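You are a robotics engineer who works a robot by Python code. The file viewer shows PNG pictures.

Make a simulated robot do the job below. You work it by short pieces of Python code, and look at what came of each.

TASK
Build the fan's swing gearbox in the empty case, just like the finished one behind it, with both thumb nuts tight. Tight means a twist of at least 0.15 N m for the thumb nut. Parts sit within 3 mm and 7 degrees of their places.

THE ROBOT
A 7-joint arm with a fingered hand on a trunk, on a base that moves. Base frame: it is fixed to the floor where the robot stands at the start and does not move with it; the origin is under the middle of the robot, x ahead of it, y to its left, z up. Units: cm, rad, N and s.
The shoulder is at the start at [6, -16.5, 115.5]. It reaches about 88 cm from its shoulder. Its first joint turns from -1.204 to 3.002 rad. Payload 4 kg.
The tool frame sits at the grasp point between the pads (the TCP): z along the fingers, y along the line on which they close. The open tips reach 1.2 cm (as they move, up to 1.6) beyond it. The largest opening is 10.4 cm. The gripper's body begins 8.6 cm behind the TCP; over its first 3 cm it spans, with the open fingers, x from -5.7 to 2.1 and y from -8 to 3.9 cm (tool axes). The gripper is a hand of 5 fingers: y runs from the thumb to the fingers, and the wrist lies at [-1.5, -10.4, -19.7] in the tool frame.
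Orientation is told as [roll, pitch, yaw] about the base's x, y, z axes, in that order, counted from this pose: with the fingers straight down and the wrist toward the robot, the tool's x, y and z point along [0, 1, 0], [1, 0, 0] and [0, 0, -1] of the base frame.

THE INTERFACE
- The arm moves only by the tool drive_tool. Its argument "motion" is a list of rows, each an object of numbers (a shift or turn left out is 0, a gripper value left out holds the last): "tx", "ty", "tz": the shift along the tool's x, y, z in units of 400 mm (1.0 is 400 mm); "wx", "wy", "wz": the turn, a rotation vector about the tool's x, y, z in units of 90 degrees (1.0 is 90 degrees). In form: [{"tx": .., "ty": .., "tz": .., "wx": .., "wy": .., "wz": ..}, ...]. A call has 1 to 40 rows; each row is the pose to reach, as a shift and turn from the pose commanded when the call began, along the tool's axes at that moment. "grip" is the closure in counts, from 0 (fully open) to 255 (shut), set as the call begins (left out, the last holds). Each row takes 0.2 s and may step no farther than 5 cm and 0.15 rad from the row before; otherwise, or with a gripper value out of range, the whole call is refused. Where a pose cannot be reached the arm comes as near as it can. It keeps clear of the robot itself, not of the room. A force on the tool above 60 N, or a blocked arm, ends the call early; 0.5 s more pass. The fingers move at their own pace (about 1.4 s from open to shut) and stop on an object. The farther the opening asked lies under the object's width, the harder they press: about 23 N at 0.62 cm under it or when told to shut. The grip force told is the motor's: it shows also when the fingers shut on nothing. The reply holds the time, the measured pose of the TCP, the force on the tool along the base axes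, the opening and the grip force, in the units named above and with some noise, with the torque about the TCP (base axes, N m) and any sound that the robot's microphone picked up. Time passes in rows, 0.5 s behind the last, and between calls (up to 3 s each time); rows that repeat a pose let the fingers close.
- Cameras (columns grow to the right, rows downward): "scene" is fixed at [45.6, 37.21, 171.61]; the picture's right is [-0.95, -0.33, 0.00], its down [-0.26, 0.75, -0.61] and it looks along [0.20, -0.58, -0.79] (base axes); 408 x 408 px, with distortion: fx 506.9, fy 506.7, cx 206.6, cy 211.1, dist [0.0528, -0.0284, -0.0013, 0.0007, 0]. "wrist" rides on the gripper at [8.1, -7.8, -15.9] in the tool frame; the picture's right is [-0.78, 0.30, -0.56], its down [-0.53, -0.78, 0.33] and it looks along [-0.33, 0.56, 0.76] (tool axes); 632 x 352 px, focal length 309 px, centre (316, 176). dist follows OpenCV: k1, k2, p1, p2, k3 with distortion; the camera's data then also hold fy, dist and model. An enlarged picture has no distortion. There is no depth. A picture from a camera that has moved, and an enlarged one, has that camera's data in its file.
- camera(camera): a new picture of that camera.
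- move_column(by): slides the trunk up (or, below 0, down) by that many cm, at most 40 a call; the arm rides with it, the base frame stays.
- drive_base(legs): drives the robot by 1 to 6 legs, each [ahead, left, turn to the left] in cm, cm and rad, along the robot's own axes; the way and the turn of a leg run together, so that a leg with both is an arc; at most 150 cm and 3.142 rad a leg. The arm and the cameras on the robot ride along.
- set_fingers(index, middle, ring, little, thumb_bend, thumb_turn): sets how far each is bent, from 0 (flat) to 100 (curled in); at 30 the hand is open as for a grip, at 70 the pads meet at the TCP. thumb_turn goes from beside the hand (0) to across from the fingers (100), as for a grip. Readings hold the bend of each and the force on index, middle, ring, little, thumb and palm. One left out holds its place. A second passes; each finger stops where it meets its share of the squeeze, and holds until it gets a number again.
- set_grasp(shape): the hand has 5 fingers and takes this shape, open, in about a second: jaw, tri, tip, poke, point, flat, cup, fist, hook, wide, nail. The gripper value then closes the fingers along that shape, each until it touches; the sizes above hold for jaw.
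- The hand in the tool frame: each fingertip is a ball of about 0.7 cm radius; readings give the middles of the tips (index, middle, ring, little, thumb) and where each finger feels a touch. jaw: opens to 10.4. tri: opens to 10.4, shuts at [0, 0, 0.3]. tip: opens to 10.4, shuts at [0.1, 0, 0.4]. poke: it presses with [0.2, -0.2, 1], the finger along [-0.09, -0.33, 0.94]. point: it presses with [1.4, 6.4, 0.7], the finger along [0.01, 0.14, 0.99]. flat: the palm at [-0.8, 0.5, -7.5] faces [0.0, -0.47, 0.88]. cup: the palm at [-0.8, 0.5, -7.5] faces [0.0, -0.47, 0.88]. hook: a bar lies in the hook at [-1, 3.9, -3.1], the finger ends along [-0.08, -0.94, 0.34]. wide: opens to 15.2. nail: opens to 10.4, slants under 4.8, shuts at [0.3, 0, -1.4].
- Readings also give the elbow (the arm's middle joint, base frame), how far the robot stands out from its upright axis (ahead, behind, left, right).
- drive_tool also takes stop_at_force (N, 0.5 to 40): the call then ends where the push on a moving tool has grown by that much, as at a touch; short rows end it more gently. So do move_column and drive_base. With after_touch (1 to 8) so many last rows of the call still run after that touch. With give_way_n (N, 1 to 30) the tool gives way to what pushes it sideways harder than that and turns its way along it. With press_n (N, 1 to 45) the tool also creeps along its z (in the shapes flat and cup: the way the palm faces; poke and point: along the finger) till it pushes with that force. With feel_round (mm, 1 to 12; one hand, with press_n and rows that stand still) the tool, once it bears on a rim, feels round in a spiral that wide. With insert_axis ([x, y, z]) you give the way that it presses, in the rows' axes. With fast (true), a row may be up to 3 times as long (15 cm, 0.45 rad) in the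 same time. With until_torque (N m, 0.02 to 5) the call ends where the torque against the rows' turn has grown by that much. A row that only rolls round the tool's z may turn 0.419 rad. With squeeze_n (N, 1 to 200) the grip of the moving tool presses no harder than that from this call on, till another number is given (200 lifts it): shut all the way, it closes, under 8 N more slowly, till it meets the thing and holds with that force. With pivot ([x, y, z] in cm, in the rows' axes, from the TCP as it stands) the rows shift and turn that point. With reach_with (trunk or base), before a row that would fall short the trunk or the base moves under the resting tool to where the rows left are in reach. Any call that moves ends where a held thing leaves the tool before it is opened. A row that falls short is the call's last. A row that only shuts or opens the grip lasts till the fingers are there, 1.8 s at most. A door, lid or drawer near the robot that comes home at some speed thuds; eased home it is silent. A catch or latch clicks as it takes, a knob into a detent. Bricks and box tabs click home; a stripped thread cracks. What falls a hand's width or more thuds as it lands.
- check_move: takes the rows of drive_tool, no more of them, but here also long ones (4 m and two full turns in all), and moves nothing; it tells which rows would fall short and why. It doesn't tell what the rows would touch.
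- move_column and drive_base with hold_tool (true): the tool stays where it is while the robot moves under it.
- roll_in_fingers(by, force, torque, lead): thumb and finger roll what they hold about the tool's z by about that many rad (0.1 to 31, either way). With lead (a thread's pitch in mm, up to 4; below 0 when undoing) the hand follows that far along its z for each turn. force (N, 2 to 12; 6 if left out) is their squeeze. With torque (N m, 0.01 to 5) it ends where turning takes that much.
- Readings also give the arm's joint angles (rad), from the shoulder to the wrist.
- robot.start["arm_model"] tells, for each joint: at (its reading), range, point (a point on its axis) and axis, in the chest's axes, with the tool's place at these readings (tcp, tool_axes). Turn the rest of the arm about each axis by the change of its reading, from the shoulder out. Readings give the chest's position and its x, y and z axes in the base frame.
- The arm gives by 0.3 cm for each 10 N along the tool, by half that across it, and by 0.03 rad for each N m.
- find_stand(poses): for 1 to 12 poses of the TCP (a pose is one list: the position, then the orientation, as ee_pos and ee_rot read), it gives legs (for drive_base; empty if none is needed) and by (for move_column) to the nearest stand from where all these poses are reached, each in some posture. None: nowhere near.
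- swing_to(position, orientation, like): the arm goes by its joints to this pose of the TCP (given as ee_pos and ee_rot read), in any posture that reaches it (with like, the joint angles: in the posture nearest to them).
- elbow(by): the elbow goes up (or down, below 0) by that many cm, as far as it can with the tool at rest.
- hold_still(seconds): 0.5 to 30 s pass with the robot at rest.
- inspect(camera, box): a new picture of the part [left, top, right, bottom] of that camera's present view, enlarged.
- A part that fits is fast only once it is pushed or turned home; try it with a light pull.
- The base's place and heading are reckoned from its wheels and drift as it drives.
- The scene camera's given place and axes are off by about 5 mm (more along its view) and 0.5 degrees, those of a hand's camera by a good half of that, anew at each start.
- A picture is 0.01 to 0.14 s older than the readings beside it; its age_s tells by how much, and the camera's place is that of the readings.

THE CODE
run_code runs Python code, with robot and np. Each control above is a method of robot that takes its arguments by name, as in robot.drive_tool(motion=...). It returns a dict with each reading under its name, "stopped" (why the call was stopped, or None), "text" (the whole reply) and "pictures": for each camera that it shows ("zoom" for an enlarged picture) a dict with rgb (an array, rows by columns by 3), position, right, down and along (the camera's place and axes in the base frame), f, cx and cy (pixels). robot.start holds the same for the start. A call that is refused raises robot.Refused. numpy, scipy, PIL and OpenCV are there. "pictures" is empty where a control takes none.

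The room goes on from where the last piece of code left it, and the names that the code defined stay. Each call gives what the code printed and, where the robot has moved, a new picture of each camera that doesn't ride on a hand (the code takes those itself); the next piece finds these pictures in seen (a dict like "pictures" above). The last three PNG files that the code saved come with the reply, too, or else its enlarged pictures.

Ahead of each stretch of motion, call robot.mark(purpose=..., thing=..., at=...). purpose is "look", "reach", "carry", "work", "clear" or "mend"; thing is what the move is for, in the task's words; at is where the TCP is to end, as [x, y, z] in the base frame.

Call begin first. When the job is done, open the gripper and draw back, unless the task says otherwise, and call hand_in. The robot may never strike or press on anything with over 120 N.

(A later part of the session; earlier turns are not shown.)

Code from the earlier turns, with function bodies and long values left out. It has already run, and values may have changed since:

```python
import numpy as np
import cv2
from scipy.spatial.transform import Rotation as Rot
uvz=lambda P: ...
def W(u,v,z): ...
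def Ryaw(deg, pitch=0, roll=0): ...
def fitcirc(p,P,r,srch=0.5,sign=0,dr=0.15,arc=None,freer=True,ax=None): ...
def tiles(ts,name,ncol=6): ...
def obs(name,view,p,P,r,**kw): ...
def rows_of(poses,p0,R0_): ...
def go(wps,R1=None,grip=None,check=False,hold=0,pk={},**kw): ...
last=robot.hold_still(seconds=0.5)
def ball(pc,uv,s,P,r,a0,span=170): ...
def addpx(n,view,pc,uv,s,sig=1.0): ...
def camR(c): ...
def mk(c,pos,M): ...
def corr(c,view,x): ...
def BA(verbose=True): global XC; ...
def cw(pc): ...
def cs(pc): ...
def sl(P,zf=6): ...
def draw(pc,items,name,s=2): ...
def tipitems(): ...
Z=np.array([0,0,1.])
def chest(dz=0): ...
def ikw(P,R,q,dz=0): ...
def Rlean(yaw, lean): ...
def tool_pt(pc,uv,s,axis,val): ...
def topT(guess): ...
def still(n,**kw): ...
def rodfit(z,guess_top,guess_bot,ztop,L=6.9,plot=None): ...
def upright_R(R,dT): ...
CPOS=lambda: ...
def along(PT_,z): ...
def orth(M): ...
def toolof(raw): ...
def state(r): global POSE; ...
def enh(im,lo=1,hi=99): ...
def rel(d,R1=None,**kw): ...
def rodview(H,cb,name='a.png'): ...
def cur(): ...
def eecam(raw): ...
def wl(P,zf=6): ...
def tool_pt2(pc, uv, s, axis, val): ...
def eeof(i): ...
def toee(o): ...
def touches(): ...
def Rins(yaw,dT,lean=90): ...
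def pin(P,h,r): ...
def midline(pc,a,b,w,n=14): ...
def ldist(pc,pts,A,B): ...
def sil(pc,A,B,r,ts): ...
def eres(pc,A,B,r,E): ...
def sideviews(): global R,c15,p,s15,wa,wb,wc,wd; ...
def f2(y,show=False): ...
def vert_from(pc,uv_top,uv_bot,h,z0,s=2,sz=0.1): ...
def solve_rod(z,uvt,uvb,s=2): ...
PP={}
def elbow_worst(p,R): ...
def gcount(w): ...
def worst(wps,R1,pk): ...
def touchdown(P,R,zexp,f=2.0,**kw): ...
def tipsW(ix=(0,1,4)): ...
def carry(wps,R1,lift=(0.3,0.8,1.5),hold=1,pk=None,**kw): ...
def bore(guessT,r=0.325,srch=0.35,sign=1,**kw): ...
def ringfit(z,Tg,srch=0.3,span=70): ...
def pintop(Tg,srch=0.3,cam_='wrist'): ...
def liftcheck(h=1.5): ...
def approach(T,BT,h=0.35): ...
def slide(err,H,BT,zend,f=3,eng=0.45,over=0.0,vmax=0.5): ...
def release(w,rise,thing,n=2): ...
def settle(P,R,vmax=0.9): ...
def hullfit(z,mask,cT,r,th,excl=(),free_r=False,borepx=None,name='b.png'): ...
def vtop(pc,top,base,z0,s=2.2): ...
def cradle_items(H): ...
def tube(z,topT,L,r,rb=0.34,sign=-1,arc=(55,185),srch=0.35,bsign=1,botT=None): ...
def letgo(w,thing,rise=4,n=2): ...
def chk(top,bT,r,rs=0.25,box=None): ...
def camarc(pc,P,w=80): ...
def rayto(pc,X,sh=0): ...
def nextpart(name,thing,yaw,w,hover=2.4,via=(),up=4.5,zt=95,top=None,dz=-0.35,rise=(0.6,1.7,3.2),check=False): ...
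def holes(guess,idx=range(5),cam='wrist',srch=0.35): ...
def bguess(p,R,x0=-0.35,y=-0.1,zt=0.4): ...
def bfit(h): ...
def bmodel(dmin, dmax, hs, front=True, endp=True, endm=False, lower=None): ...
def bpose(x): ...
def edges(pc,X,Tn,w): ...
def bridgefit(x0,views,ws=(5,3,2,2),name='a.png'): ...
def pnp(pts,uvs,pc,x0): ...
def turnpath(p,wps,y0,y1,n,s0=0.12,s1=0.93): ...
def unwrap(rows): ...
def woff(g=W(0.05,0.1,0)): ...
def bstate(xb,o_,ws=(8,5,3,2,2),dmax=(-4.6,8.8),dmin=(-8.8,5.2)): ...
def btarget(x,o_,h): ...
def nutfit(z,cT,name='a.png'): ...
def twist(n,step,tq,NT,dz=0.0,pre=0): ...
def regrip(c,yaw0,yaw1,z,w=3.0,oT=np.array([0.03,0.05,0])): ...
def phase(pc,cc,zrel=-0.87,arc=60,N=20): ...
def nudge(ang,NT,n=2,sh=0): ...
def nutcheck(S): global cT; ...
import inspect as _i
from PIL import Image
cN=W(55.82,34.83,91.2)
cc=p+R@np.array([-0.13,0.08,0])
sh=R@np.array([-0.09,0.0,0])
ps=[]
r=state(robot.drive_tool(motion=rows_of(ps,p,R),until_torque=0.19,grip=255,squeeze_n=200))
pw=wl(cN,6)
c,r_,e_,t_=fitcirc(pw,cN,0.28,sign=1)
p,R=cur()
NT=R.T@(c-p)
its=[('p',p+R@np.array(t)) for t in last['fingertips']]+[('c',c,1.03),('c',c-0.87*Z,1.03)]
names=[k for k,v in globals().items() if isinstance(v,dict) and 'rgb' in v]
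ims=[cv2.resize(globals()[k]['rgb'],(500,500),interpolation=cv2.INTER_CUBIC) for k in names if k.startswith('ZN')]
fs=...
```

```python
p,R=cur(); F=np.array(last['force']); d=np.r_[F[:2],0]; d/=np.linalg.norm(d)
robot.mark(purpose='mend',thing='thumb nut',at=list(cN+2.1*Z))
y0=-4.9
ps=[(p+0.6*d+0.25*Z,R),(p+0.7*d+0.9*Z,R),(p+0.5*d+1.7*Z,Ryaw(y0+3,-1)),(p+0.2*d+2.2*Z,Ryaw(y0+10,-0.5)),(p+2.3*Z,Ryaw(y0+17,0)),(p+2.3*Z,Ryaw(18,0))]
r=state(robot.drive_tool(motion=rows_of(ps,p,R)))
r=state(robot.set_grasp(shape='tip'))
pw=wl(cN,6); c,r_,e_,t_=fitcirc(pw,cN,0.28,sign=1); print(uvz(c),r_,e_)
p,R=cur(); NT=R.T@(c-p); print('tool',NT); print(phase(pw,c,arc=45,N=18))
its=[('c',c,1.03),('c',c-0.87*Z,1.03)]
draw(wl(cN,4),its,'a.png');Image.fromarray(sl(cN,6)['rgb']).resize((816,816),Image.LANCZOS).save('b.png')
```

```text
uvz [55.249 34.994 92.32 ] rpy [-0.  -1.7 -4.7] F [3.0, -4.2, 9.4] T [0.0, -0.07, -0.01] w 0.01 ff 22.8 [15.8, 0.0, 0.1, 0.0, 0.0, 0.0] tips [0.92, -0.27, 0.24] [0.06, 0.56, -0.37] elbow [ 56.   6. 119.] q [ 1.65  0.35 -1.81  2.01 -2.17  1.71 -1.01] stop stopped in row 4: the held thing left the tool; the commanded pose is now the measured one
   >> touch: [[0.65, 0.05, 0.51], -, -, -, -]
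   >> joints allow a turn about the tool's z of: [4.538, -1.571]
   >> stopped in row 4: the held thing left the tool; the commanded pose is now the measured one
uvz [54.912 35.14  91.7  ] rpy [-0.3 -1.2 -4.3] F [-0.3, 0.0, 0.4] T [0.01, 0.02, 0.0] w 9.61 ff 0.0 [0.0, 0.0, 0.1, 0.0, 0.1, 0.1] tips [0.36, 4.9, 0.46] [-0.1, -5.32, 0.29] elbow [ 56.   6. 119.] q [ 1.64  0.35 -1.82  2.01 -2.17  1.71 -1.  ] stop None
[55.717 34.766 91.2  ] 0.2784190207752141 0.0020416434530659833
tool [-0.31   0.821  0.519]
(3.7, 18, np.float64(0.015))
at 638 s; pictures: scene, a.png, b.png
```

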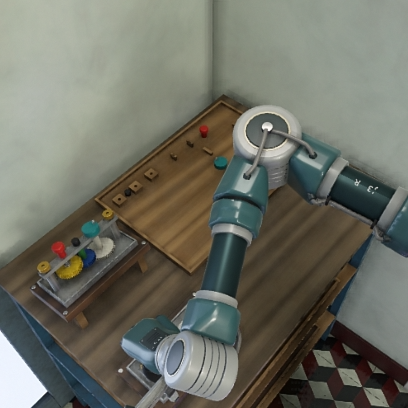

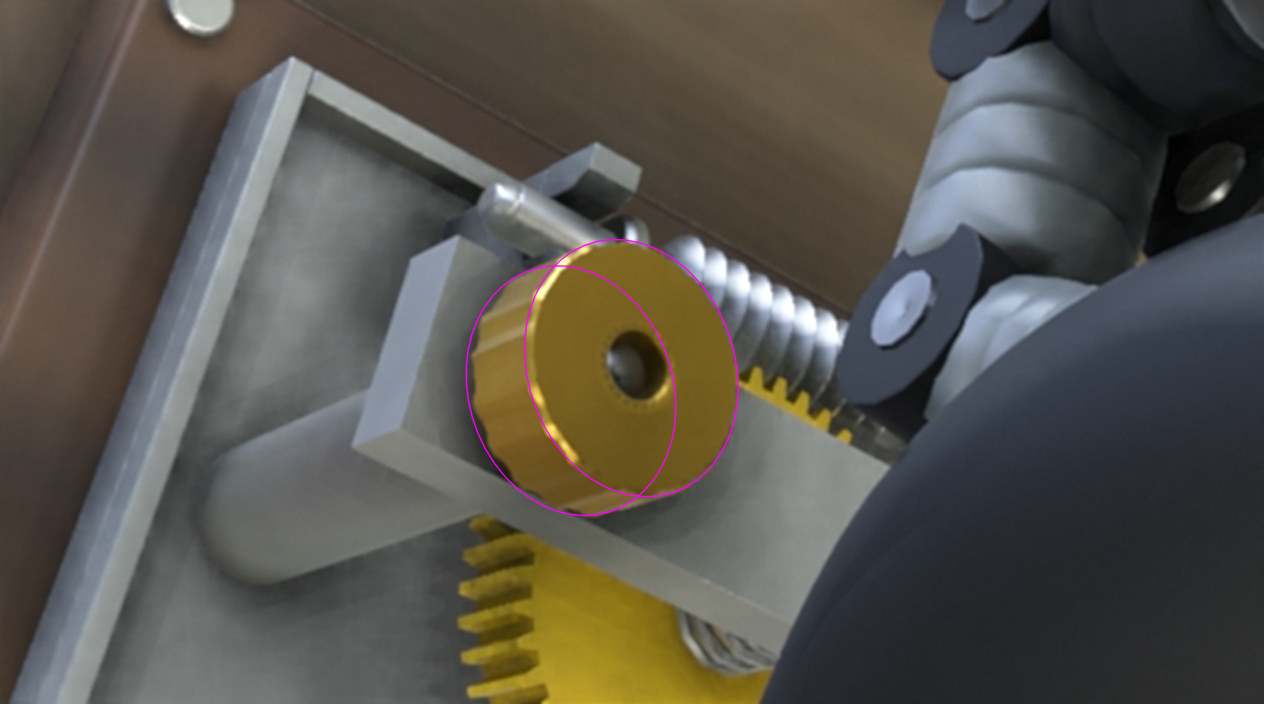

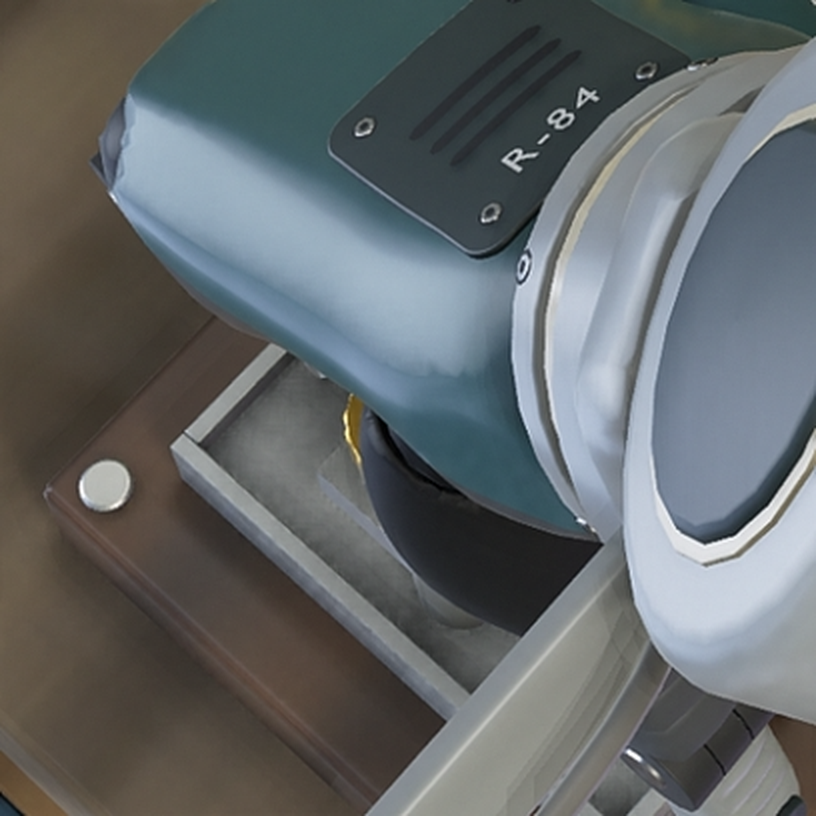

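```python
cN=W(55.80,34.82,91.2)
p,R=cur(); R1=Ryaw(22,0); oT=np.array([0.03,-0.08,0])
tgt=np.r_[(cN-R1@oT)[:2],91.12]
robot.mark(purpose='reach',thing='thumb nut',at=list(tgt))
go([np.r_[tgt[:2],91.6],tgt],R1,grip=gcount(3.4),pk=dict(vmax=0.5,acc=0.3,vend=0.2,rc=0.4,rspan=(0.0,0.8)),hold=2)
pw=wl(cN,6); c,r_,e_,t_=fitcirc(pw,cN,0.28,sign=1); print(uvz(c),r_,e_)
p,R=cur(); NT=R.T@(c-p); print('tool',NT); print(phase(pw,c,arc=45,N=18)); print(last['fingertips'])
its=tipitems()+[('c',c,1.03),('c',c-0.87*Z,1.03)]
draw(wl(cN,4),its,'a.png');Image.fromarray(sl(cN,6)['rgb']).resize((816,816),Image.LANCZOS).save('b.png')
```

```text
uvz [55.826 34.92  91.37 ] rpy [ 0.2 -0.1 21.6] F [0.0, -0.3, -0.6] T [0.05, 0.02, 0.0] w 3.41 ff 0.1 [0.1, 0.1, 0.1, 0.0, 0.1, 0.0] tips [0.02, 2.45, 0.38] [0.05, -2.45, 0.32] elbow [ 56.   0. 119.] q [ 1.67  0.52 -1.86  2.09 -2.28  1.37 -1.42] stop None
   >> mean force: [-0.54, -0.01, 0.21]
   >> joints allow a turn about the tool's z of: [5.061, -1.047]
[55.74  34.866 91.2  ] 0.27760251256252483 0.004887802217645898
tool [-0.019 -0.1    0.17 ]
(3.5, 18, np.float64(0.016))
[[0.02, 2.45, 0.38], [-0.93, -0.37, -4.71], [-2.46, -0.86, -5.52], [-3.57, -0.8, -6.18], [0.05, -2.45, 0.32]]
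at 641 s; pictures: scene, a.png, b.png
```

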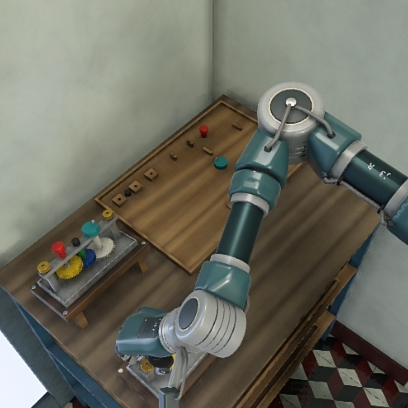

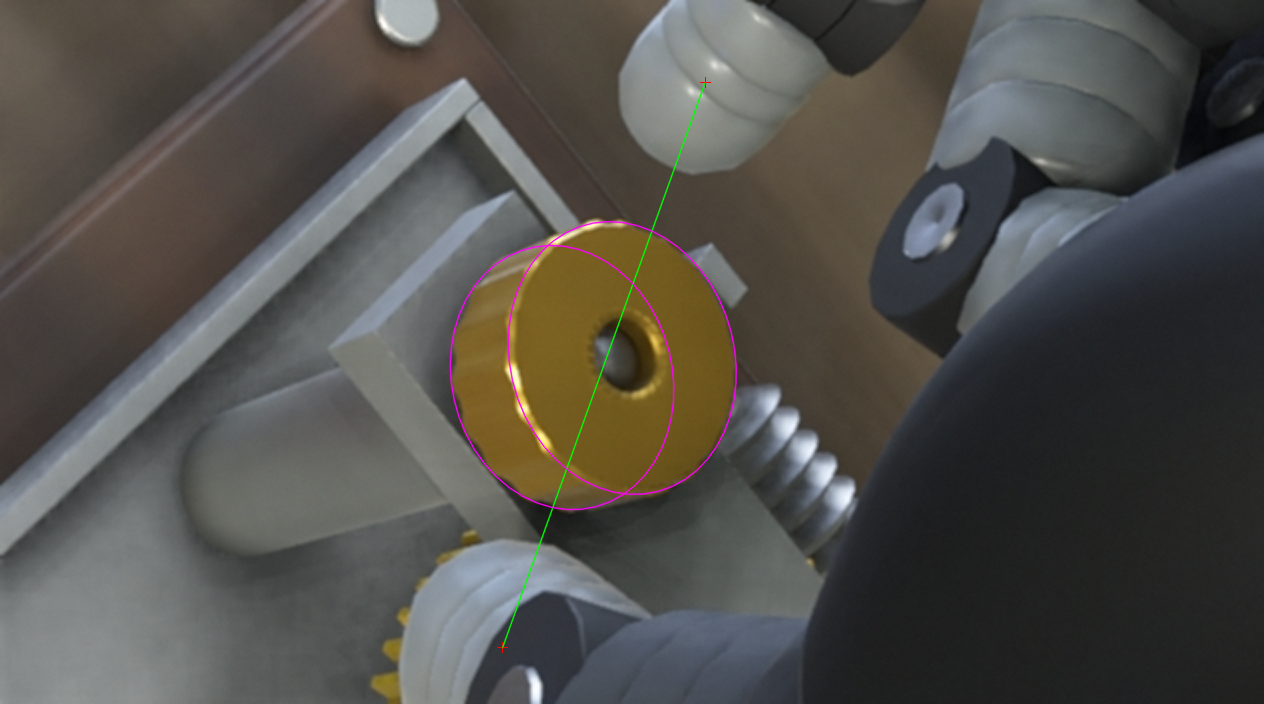

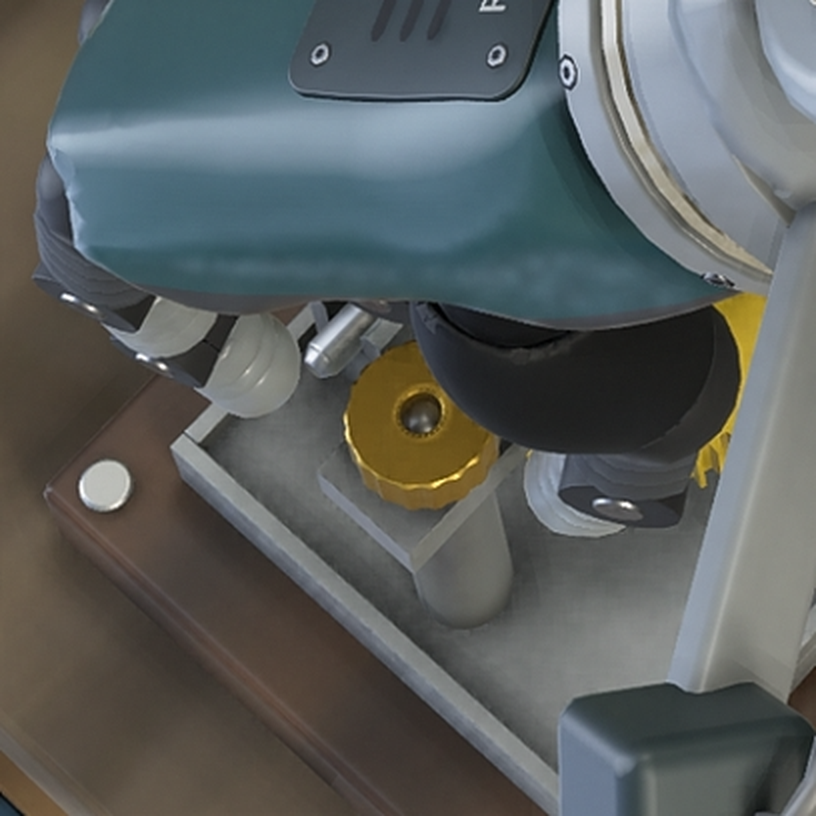

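```python
p,R=cur(); robot.mark(purpose='work',thing='thumb nut',at=list(p-0.27*Z))
p1=p+R@np.array([-0.04,-0.03,0.27])
r=state(robot.drive_tool(motion=rows_of([(p+(p1-p)*0.7,R)]+[(p1,R)]*4,p,R),grip=255,squeeze_n=10)); print(r['text'])
pw=wl(cN,6); c,r_,e_,t_=fitcirc(pw,cN,0.28,sign=1); print(uvz(c),r_,e_)
p,R=cur(); NT=R.T@(c-p); print('tool',NT); print(phase(pw,c,arc=35,N=18))
its=tipitems()+[('c',c,1.03),('c',c-0.87*Z,1.03)]
draw(wl(cN,4),its,'a.png');SG1=sl(cN,6);Image.fromarray(SG1['rgb']).resize((816,816),Image.LANCZOS).save('b.png')
```

```text
uvz [55.96  34.855 91.07 ] rpy [ 0.2 -0.1 21.6] F [0.7, -0.1, 0.3] T [0.03, -0.02, 0.0] w 1.69 ff 9.8 [9.0, 0.0, 0.0, 0.0, 8.3, 0.0] tips [0.1, 1.31, 0.42] [-0.03, -1.68, 0.32] elbow [ 56.   0. 119.] q [ 1.67  0.52 -1.87  2.09 -2.29  1.36 -1.42] stop None
   >> mean force: [0.39, -0.17, 0.37]
   >> touch: [[0.05, 0.79, 0.45], -, -, -, [-0.03, -1.19, 0.32]]
   >> joints allow a turn about the tool's z of: [5.061, -1.047]
t: 642.1
ee_pos: [64.84, 11.92, 91.07]
ee_rot: [0.003, -0.002, 0.001]
force: [0.7, -0.1, 0.3]
mean force: [0.39, -0.17, 0.37]
torque: [0.03, -0.02, 0.0]
gripper_width: 1.69
finger_force: 9.8
shape: tip
bend: [65.0, 95.0, 97.0, 98.0, 62.0, 100.0]
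finger forces: [9.0, 0.0, 0.0, 0.0, 8.3, 0.0]
fingertips: [[0.1, 1.31, 0.42], [-0.9, -0.39, -5.03], [-2.51, -0.63, -5.81], [-3.55, -0.76, -6.45], [-0.03, -1.68, 0.32]]
touch: [[0.05, 0.79, 0.45], -, -, -, [-0.03, -1.19, 0.32]]
joint angles: [1.669, 0.522, -1.868, 2.091, -2.288, 1.365, -1.417]
elbow: [52.21, -20.27, 119.05]
joints allow a turn about the tool's z of: [5.061, -1.047]
trunk travel left (down, up): [-66.3, 24.7]
robot x, y, heading: [15.39, 11.59, 0.006]
stands out: [53.6, 24.0, 24.0, 39.0]
chest position: [15.86, 11.06, 116.74]
chest axes: [[1.0, 0.006, -0.0029], [-0.006, 1.0, 0.0018], [0.0029, -0.0018, 1.0]]
[55.824 34.827 91.2  ] 0.2773175889109452 0.004262430379894211
tool [ 0.024 -0.136 -0.13 ]
(6.6, 15, np.float64(0.014))
at 642 s; pictures: scene, a.png, b.png
```

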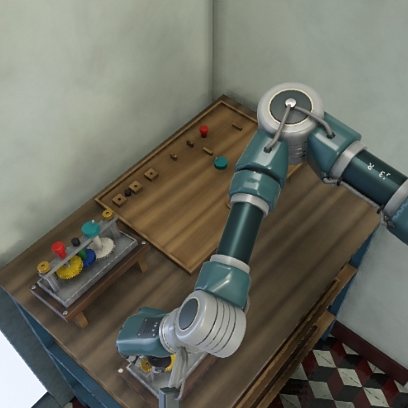

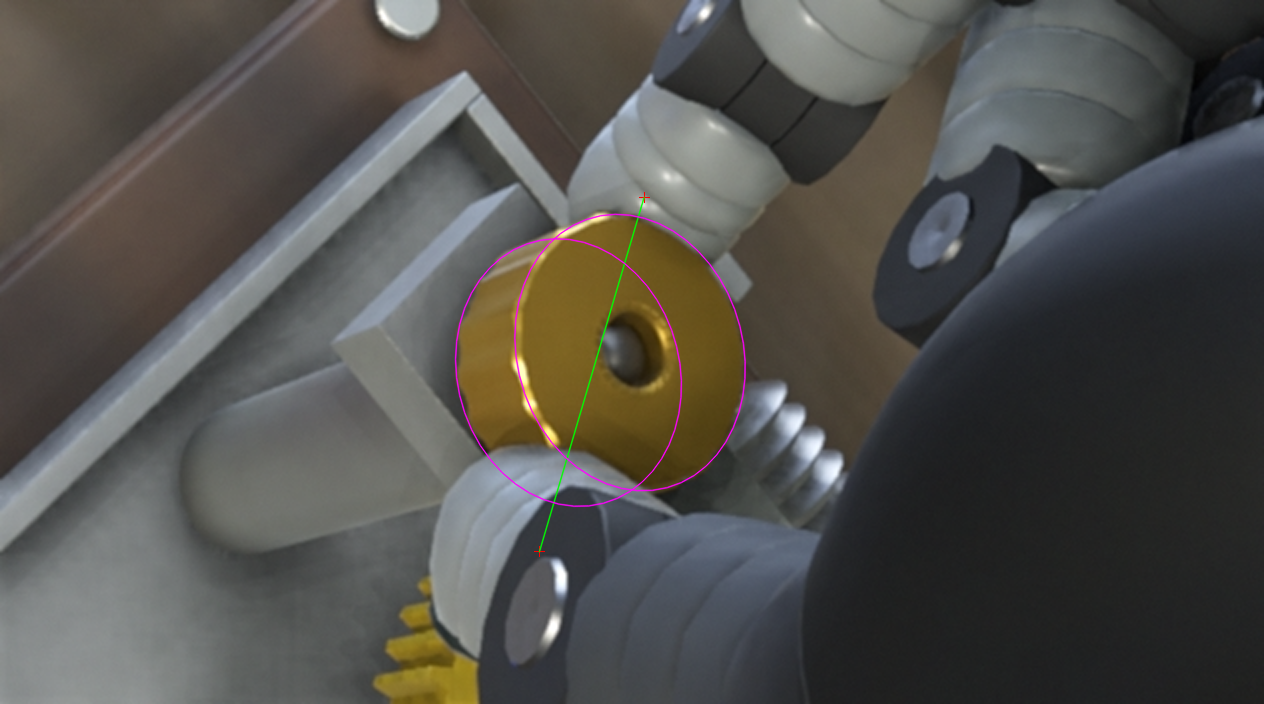

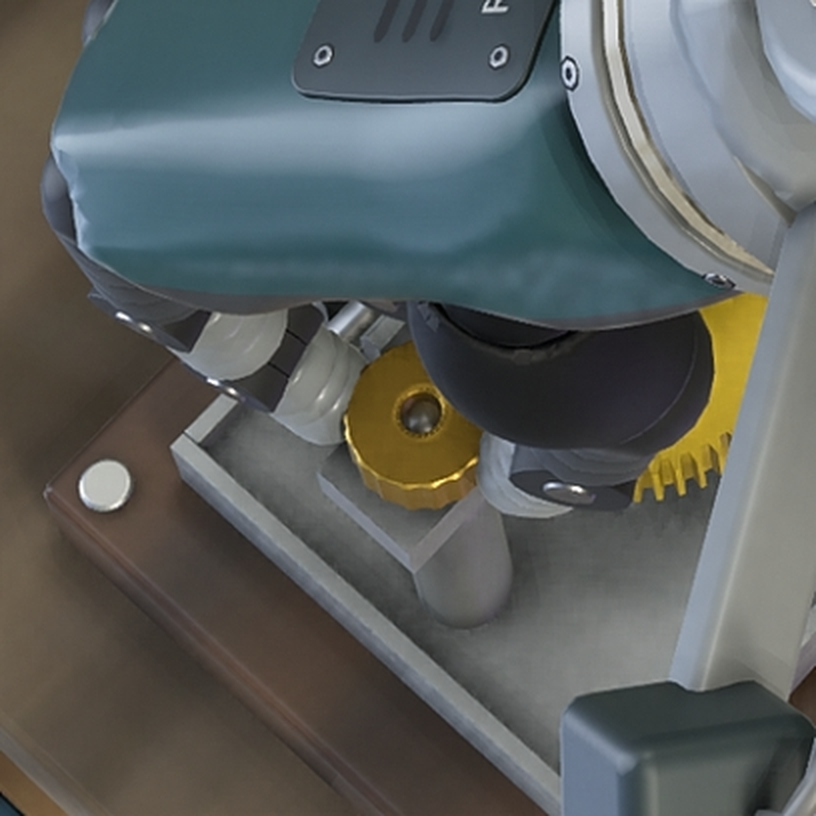

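```python
def tstep(ang,n,tq=None,pre=0,sink=0.0,k=0.012):
    p,R=cur(); ft=np.array(last['fingertips']); NT=np.r_[((ft[0]+ft[4])/2)[:2]+[0,0.04],0]; cc=p+R@NT
    F=np.array(last['force']); sh=np.r_[F[:2],0]*k*(np.hypot(*F[:2])>2)-sink*Z; ps=[(p,R)]*pre
    for j in range(1,n+1):
        Q=Rot.from_rotvec(-ang*j/n*Z).as_matrix(); ps.append((cc+Q@(p-cc)+sh*j/n,Q@R))
    kw={} if tq is None else dict(until_torque=tq)
    return state(robot.drive_tool(motion=rows_of(ps,p,R),grip=255,squeeze_n=200,**kw))
r=tstep(0.25,4,tq=0.18,pre=1)
for i in range(2):
    ft=np.array(last['fingertips'])
    if last['torque'][2]>=0.17 or abs(ft[0,0]-ft[4,0])>0.8 or last['gripper_width']<1.2 or last['stopped']: break
    r=tstep(0.14,2)
print(r['text'])
pw=wl(cN,6); c,r_,e_,t_=fitcirc(pw,cN,0.28,sign=1); print(uvz(c),r_,e_)
p,R=cur(); NT=R.T@(c-p); print('tool',NT); print(phase(pw,c,arc=35,N=18))
its=tipitems()+[('c',c,1.03),('c',c-0.87*Z,1.03)]
draw(wl(cN,4),its,'a.png');SG2=sl(cN,6);Image.fromarray(SG2['rgb']).resize((816,816),Image.LANCZOS).save('b.png')
```

```text
uvz [55.923 34.894 91.08 ] rpy [ 0.1 -0.3  7.7] F [1.5, 3.1, -0.4] T [-0.01, -0.01, 0.09] w 1.24 ff 23.3 [23.3, 0.0, 0.0, 0.0, 21.8, 0.0] tips [0.08, 1.18, 0.4] [-0.31, -1.64, 0.14] elbow [ 56.   3. 119.] q [ 1.65  0.45 -1.84  2.05 -2.25  1.54 -1.2 ] stop None
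   >> touch: [[0.08, 0.9, 0.35], -, -, -, [-0.21, -1.2, 0.17]]
   >> joints allow a turn about the tool's z of: [4.712, -1.222]
uvz [55.947 34.86  91.09 ] rpy [ 0.1 -0.5 -0.1] F [1.0, 0.9, -0.6] T [0.0, -0.05, 0.16] w 1.25 ff 22.6 [24.4, 0.0, 0.0, 0.0, 23.9, 0.0] tips [0.23, 1.16, 0.4] [-0.31, -1.64, 0.14] elbow [ 56.   4. 118.] q [ 1.64  0.4  -1.83  2.02 -2.21  1.63 -1.09] stop None
   >> touch: [[0.07, 0.87, 0.41], -, -, -, [-0.21, -1.19, 0.28]]
   >> joints allow a turn about the tool's z of: [4.538, -1.396]
uvz [55.941 34.793 91.06 ] rpy [ 0.1 -0.2 -8.1] F [0.8, -0.1, 1.3] T [-0.06, -0.09, 0.18] w 1.24 ff 22.9 [24.7, 0.0, 0.0, 0.0, 24.4, 0.1] tips [0.23, 1.16, 0.4] [-0.16, -1.69, 0.23] elbow [ 56.   5. 118.] q [ 1.62  0.37 -1.81  1.98 -2.16  1.71 -0.99] stop None
   >> touch: [[0.13, 0.92, 0.43], -, -, -, [-0.13, -1.18, 0.2]]
   >> joints allow a turn about the tool's z of: [4.538, -1.571]
t: 645.0
ee_pos: [64.8, 11.87, 91.06]
ee_rot: [0.001, -0.003, -0.516]
force: [0.8, -0.1, 1.3]
torque: [-0.06, -0.09, 0.18]
gripper_width: 1.24
finger_force: 22.9
shape: tip
bend: [66.0, 100.0, 100.0, 100.0, 62.0, 100.0]
finger forces: [24.7, 0.0, 0.0, 0.0, 24.4, 0.1]
fingertips: [[0.23, 1.16, 0.4], [-0.95, -0.21, -5.91], [-2.51, -0.33, -6.59], [-3.69, -0.53, -7.08], [-0.16, -1.69, 0.23]]
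touch: [[0.13, 0.92, 0.43], -, -, -, [-0.13, -1.18, 0.2]]
joint angles: [1.621, 0.367, -1.808, 1.977, -2.161, 1.714, -0.986]
elbow: [54.1, -15.4, 118.17]
joints allow a turn about the tool's z of: [4.538, -1.571]
trunk travel left (down, up): [-66.3, 24.7]
robot x, y, heading: [15.39, 11.58, 0.006]
stands out: [53.6, 24.0, 24.0, 33.4]
chest position: [15.76, 11.1, 116.84]
chest axes: [[1.0, 0.0058, -0.0029], [-0.0058, 1.0, 0.0011], [0.0029, -0.0011, 1.0]]
[55.811 34.787 91.2  ] 0.28235543381943057 0.0024717194115732033
tool [-0.024 -0.127 -0.14 ]
(9.6, 18, np.float64(0.02))
at 645 s; pictures: scene, a.png, b.png
```

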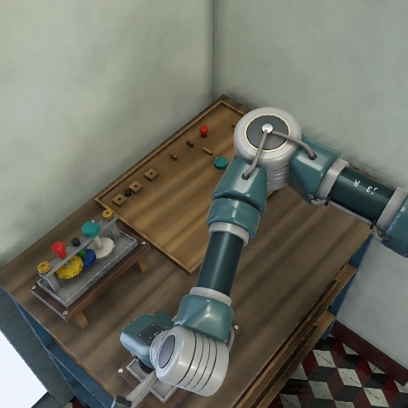

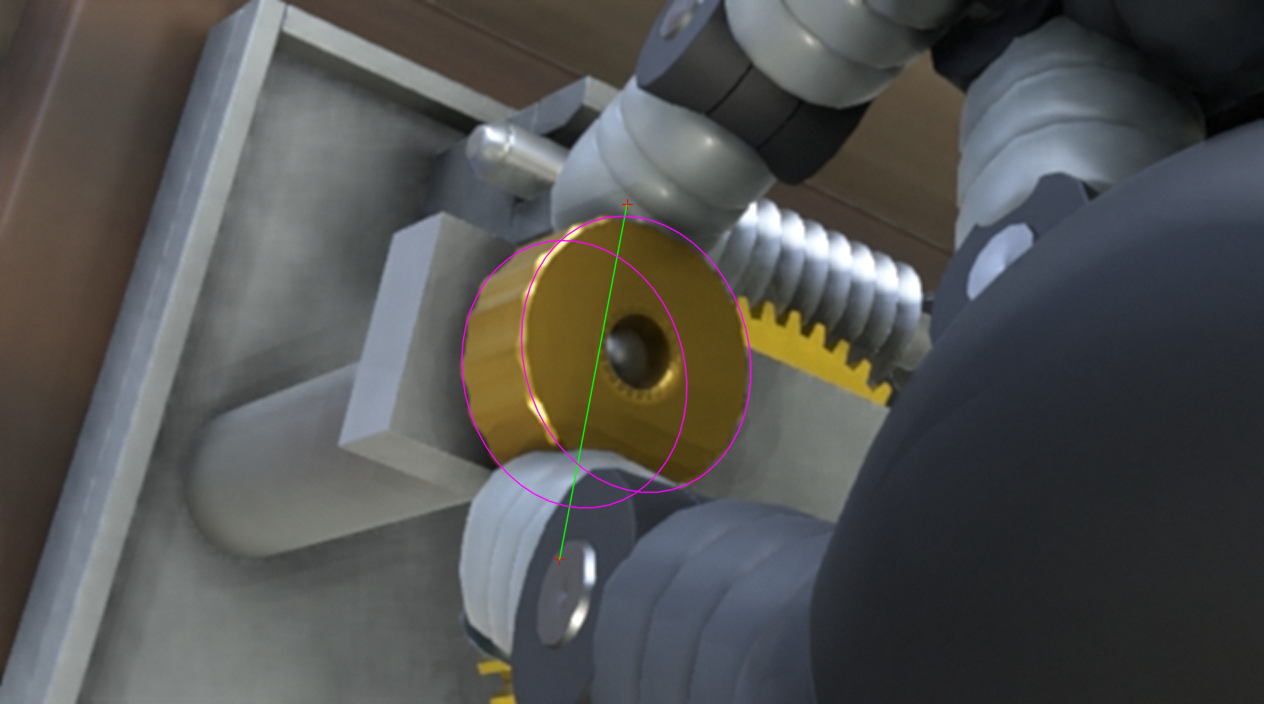

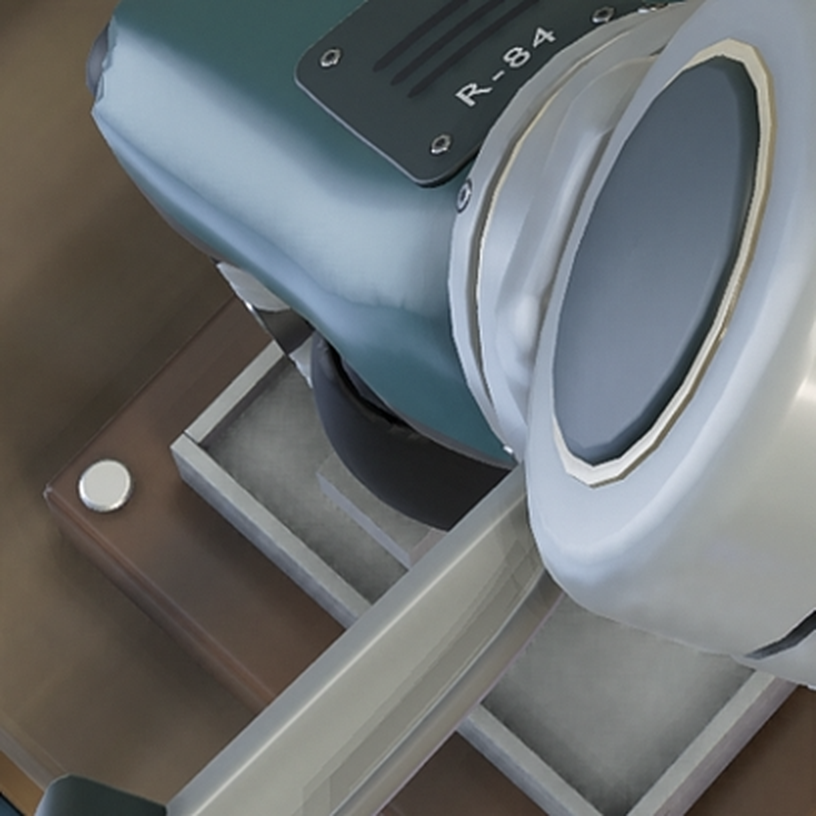

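```python
r=tstep(0.12,2); print(r['text'])
pw=wl(cN,6); c,r_,e_,t_=fitcirc(pw,cN,0.28,sign=1); print(uvz(c),r_,e_)
p,R=cur(); NT=R.T@(c-p); print('tool',NT); print(phase(pw,c,arc=35,N=18))
its=tipitems()+[('c',c,1.03),('c',c-0.87*Z,1.03)]
draw(wl(cN,4),its,'a.png');
for k in ('red','black','teal'): print(k,uvz(PP[k]))
```

```text
uvz [55.999 34.644 91.03 ] rpy [  0.3  -0.1 -14.9] F [0.0, 0.7, 1.1] T [-0.03, -0.04, 0.2] w 1.25 ff 23.1 [24.0, 0.0, 0.1, 0.1, 24.2, 0.1] tips [0.05, 1.22, 0.39] [0.01, -1.74, 0.31] elbow [ 56.   7. 118.] q [ 1.61  0.34 -1.79  1.94 -2.12  1.78 -0.89] stop None
   >> touch: [[-0.01, 0.75, 0.46], -, -, -, [0.09, -1.22, 0.3]]
   >> joints allow a turn about the tool's z of: [4.363, -1.745]
t: 645.8
ee_pos: [64.8, 11.71, 91.03]
ee_rot: [0.005, -0.002, -0.636]
force: [0.0, 0.7, 1.1]
torque: [-0.03, -0.04, 0.2]
gripper_width: 1.25
finger_force: 23.1
shape: tip
bend: [66.0, 100.0, 100.0, 100.0, 62.0, 100.0]
finger forces: [24.0, 0.0, 0.1, 0.1, 24.2, 0.1]
fingertips: [[0.05, 1.22, 0.39], [-0.95, -0.21, -5.91], [-2.51, -0.33, -6.59], [-3.69, -0.53, -7.08], [0.01, -1.74, 0.31]]
touch: [[-0.01, 0.75, 0.46], -, -, -, [0.09, -1.22, 0.3]]
joint angles: [1.607, 0.337, -1.792, 1.943, -2.122, 1.777, -0.894]
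elbow: [54.29, -14.19, 117.61]
joints allow a turn about the tool's z of: [4.363, -1.745]
trunk travel left (down, up): [-66.3, 24.7]
robot x, y, heading: [15.39, 11.58, 0.006]
stands out: [53.6, 24.0, 24.0, 32.4]
chest position: [15.75, 11.09, 116.84]
chest axes: [[1.0, 0.0059, -0.0028], [-0.0059, 1.0, 0.0013], [0.0028, -0.0013, 1.0]]
[55.845 34.701 91.2  ] 0.2809628174237407 0.002285876128894998
tool [ 0.016 -0.163 -0.17 ]
(16.6, 20, np.float64(0.023))
red [ 88.815 -17.381  85.423]
black [89.668  7.876 83.797]
teal [ 79.52  -12.738  83.919]
at 646 s; pictures: scene, a.png
```

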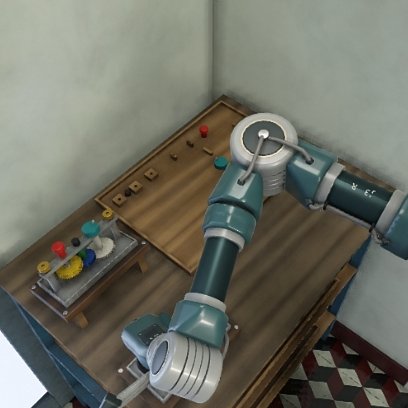

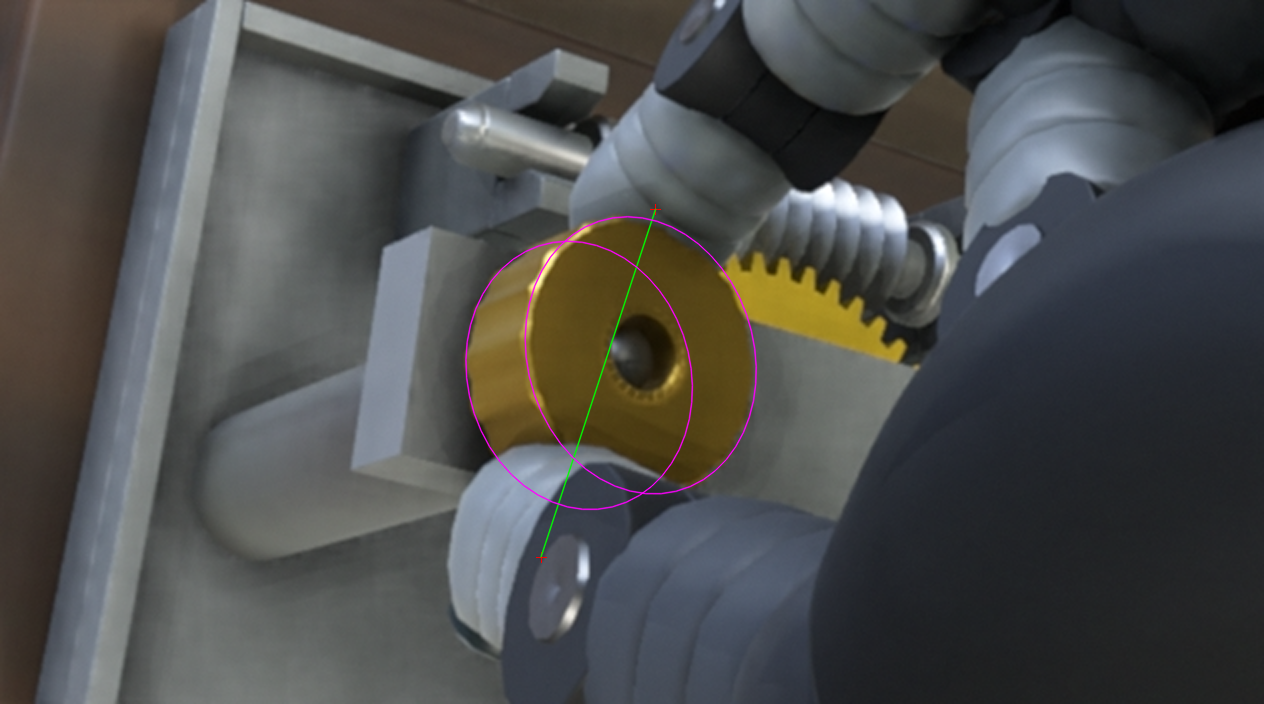

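```python
ts=[]
for k in ('black','red','teal'):
    a=sl(PP[k]-0.5*Z,6); ts.append(draw(a,[('c',PP[k],{'black':0.7,'red':1.07,'teal':1.6}[k])],None,s=1.5))
tiles(ts,'a.png')
S_=robot.camera(camera='scene')['pictures']['scene']
a=robot.inspect(camera='scene',box=[25,200,125,300])['pictures']['zoom']; Image.fromarray(a['rgb']).resize((1000,1000),Image.LANCZOS).save('b.png')
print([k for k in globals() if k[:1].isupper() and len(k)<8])
```

```text
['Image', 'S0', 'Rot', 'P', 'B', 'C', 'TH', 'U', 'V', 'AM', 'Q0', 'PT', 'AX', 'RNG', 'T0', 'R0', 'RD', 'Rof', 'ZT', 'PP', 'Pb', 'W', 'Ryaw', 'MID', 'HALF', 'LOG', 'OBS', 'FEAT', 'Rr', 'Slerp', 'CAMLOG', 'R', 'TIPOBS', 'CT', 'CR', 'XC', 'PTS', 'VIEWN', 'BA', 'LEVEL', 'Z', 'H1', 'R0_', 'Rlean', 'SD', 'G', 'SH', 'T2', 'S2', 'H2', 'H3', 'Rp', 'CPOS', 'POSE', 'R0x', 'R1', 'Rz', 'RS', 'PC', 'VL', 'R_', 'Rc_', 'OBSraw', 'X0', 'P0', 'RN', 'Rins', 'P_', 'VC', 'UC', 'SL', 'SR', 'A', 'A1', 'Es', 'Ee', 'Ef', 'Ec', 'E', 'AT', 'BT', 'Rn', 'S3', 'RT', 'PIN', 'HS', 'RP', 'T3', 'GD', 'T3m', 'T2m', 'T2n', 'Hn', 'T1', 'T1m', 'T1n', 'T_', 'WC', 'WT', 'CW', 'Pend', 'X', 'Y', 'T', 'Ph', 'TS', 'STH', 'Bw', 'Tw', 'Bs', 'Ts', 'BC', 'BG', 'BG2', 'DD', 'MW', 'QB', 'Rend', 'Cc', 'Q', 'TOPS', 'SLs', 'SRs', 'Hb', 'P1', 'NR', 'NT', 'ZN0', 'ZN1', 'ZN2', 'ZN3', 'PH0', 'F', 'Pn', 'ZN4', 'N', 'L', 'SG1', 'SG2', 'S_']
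at 646 s; pictures: a.png, b.png
```

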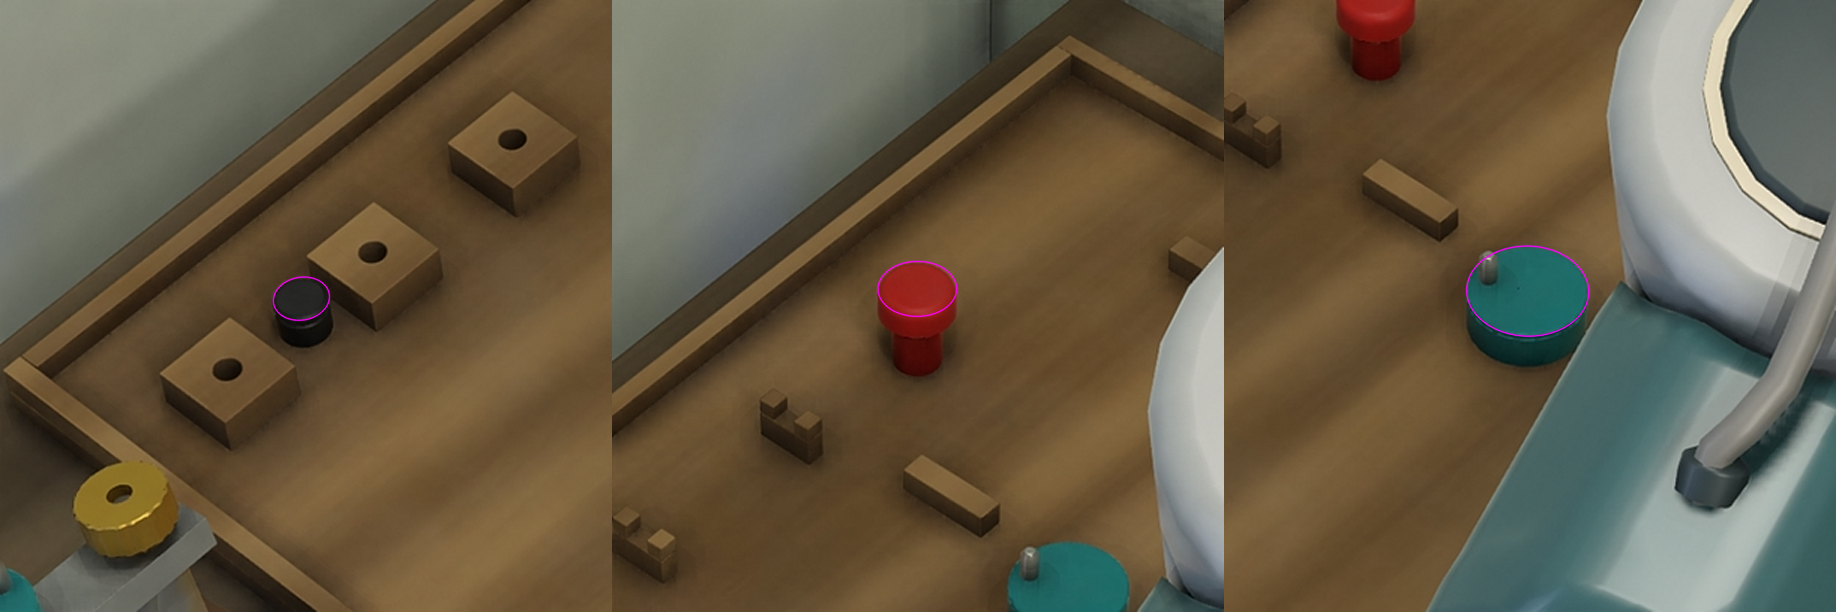

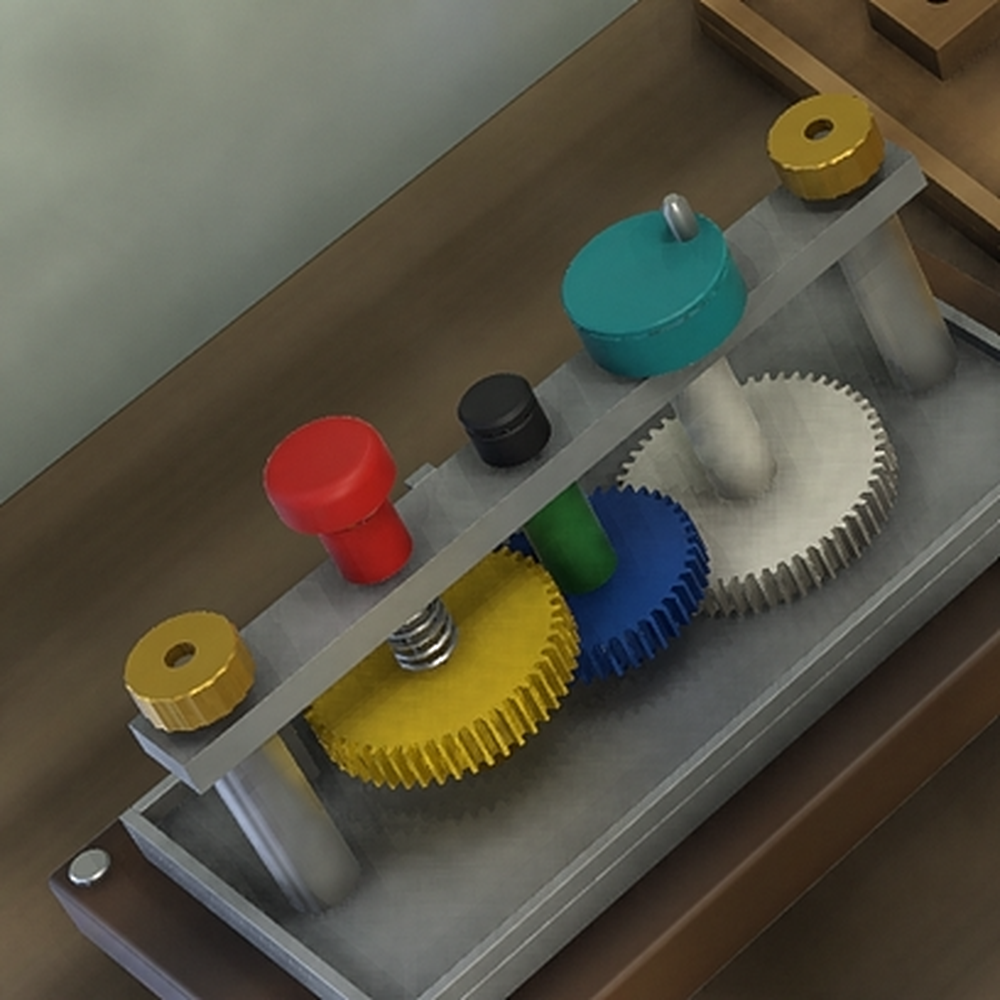

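```python
nextpart('black','black cap',-12,None,via=[W(67,12,95.3)],hover=2.6,check=True)
letgo(2.7,'thumb nut',n=3)
r=nextpart('black','black cap',-12,None,via=[W(67,12,95.3)],hover=2.6)
T=PP['black']; pw=wl(T,6); c,r_,e_,t_=fitcirc(pw,T,0.68,sign=0,srch=0.6); print(uvz(c),r_,e_)
p,R=cur(); print('tool',R.T@(c-p))
draw(pw,[('c',c,r_),('c',c-1.05*Z,0.7)],'a.png'); 
Image.fromarray(wl(T,2.5)['rgb']).save('b.png')
a=sl(W(55.8,27,89.5),4); Image.fromarray(a['rgb']).resize((1000,1000),Image.LANCZOS).save('c.png')
```

```text
20 -17.774093290349466 every row is in reach
fingertips at the last pose, as now bent (base frame): [[87.0, -26.1, 86.2], [85.3, -26.1, 92.5], [84.3, -27.4, 93.2], [83.5, -28.3, 93.7], [84.6, -24.6, 86.3]]
uvz [55.981 34.637 90.99 ] rpy [  0.2  -0.1 -15.2] F [-0.9, -0.2, 0.9] T [0.01, -0.01, 0.01] w 2.7 ff 0.1 [0.0, 0.0, 0.1, 0.0, 0.0, 0.1] tips [0.03, 2.09, 0.42] [-0.05, -2.23, 0.3] elbow [ 56.   7. 118.] q [ 1.61  0.34 -1.79  1.94 -2.12  1.78 -0.89] stop None
   >> mean force: [0.11, -0.3, 0.21]
   >> joints allow a turn about the tool's z of: [4.363, -1.745]
uvz [89.628  7.909 86.44 ] rpy [  0.   0. -12.] F [-0.6, -0.5, 0.7] T [0.03, -0.02, -0.02] w 2.7 ff 0.2 [0.0, 0.0, 0.1, 0.0, 0.0, 0.0] tips [0.03, 2.09, 0.42] [-0.05, -2.23, 0.3] elbow [ 54. -10. 115.] q [ 1.53  0.81 -1.85  1.13 -2.09  0.94 -1.95] stop None
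   >> joints allow a turn about the tool's z of: [1.047, -0.524]
[89.735  7.976 83.797] 0.6743351105609391 0.004519115782191108
tool [0.087 0.091 2.643]
at 652 s; pictures: scene, a.png, b.png, c.png
```

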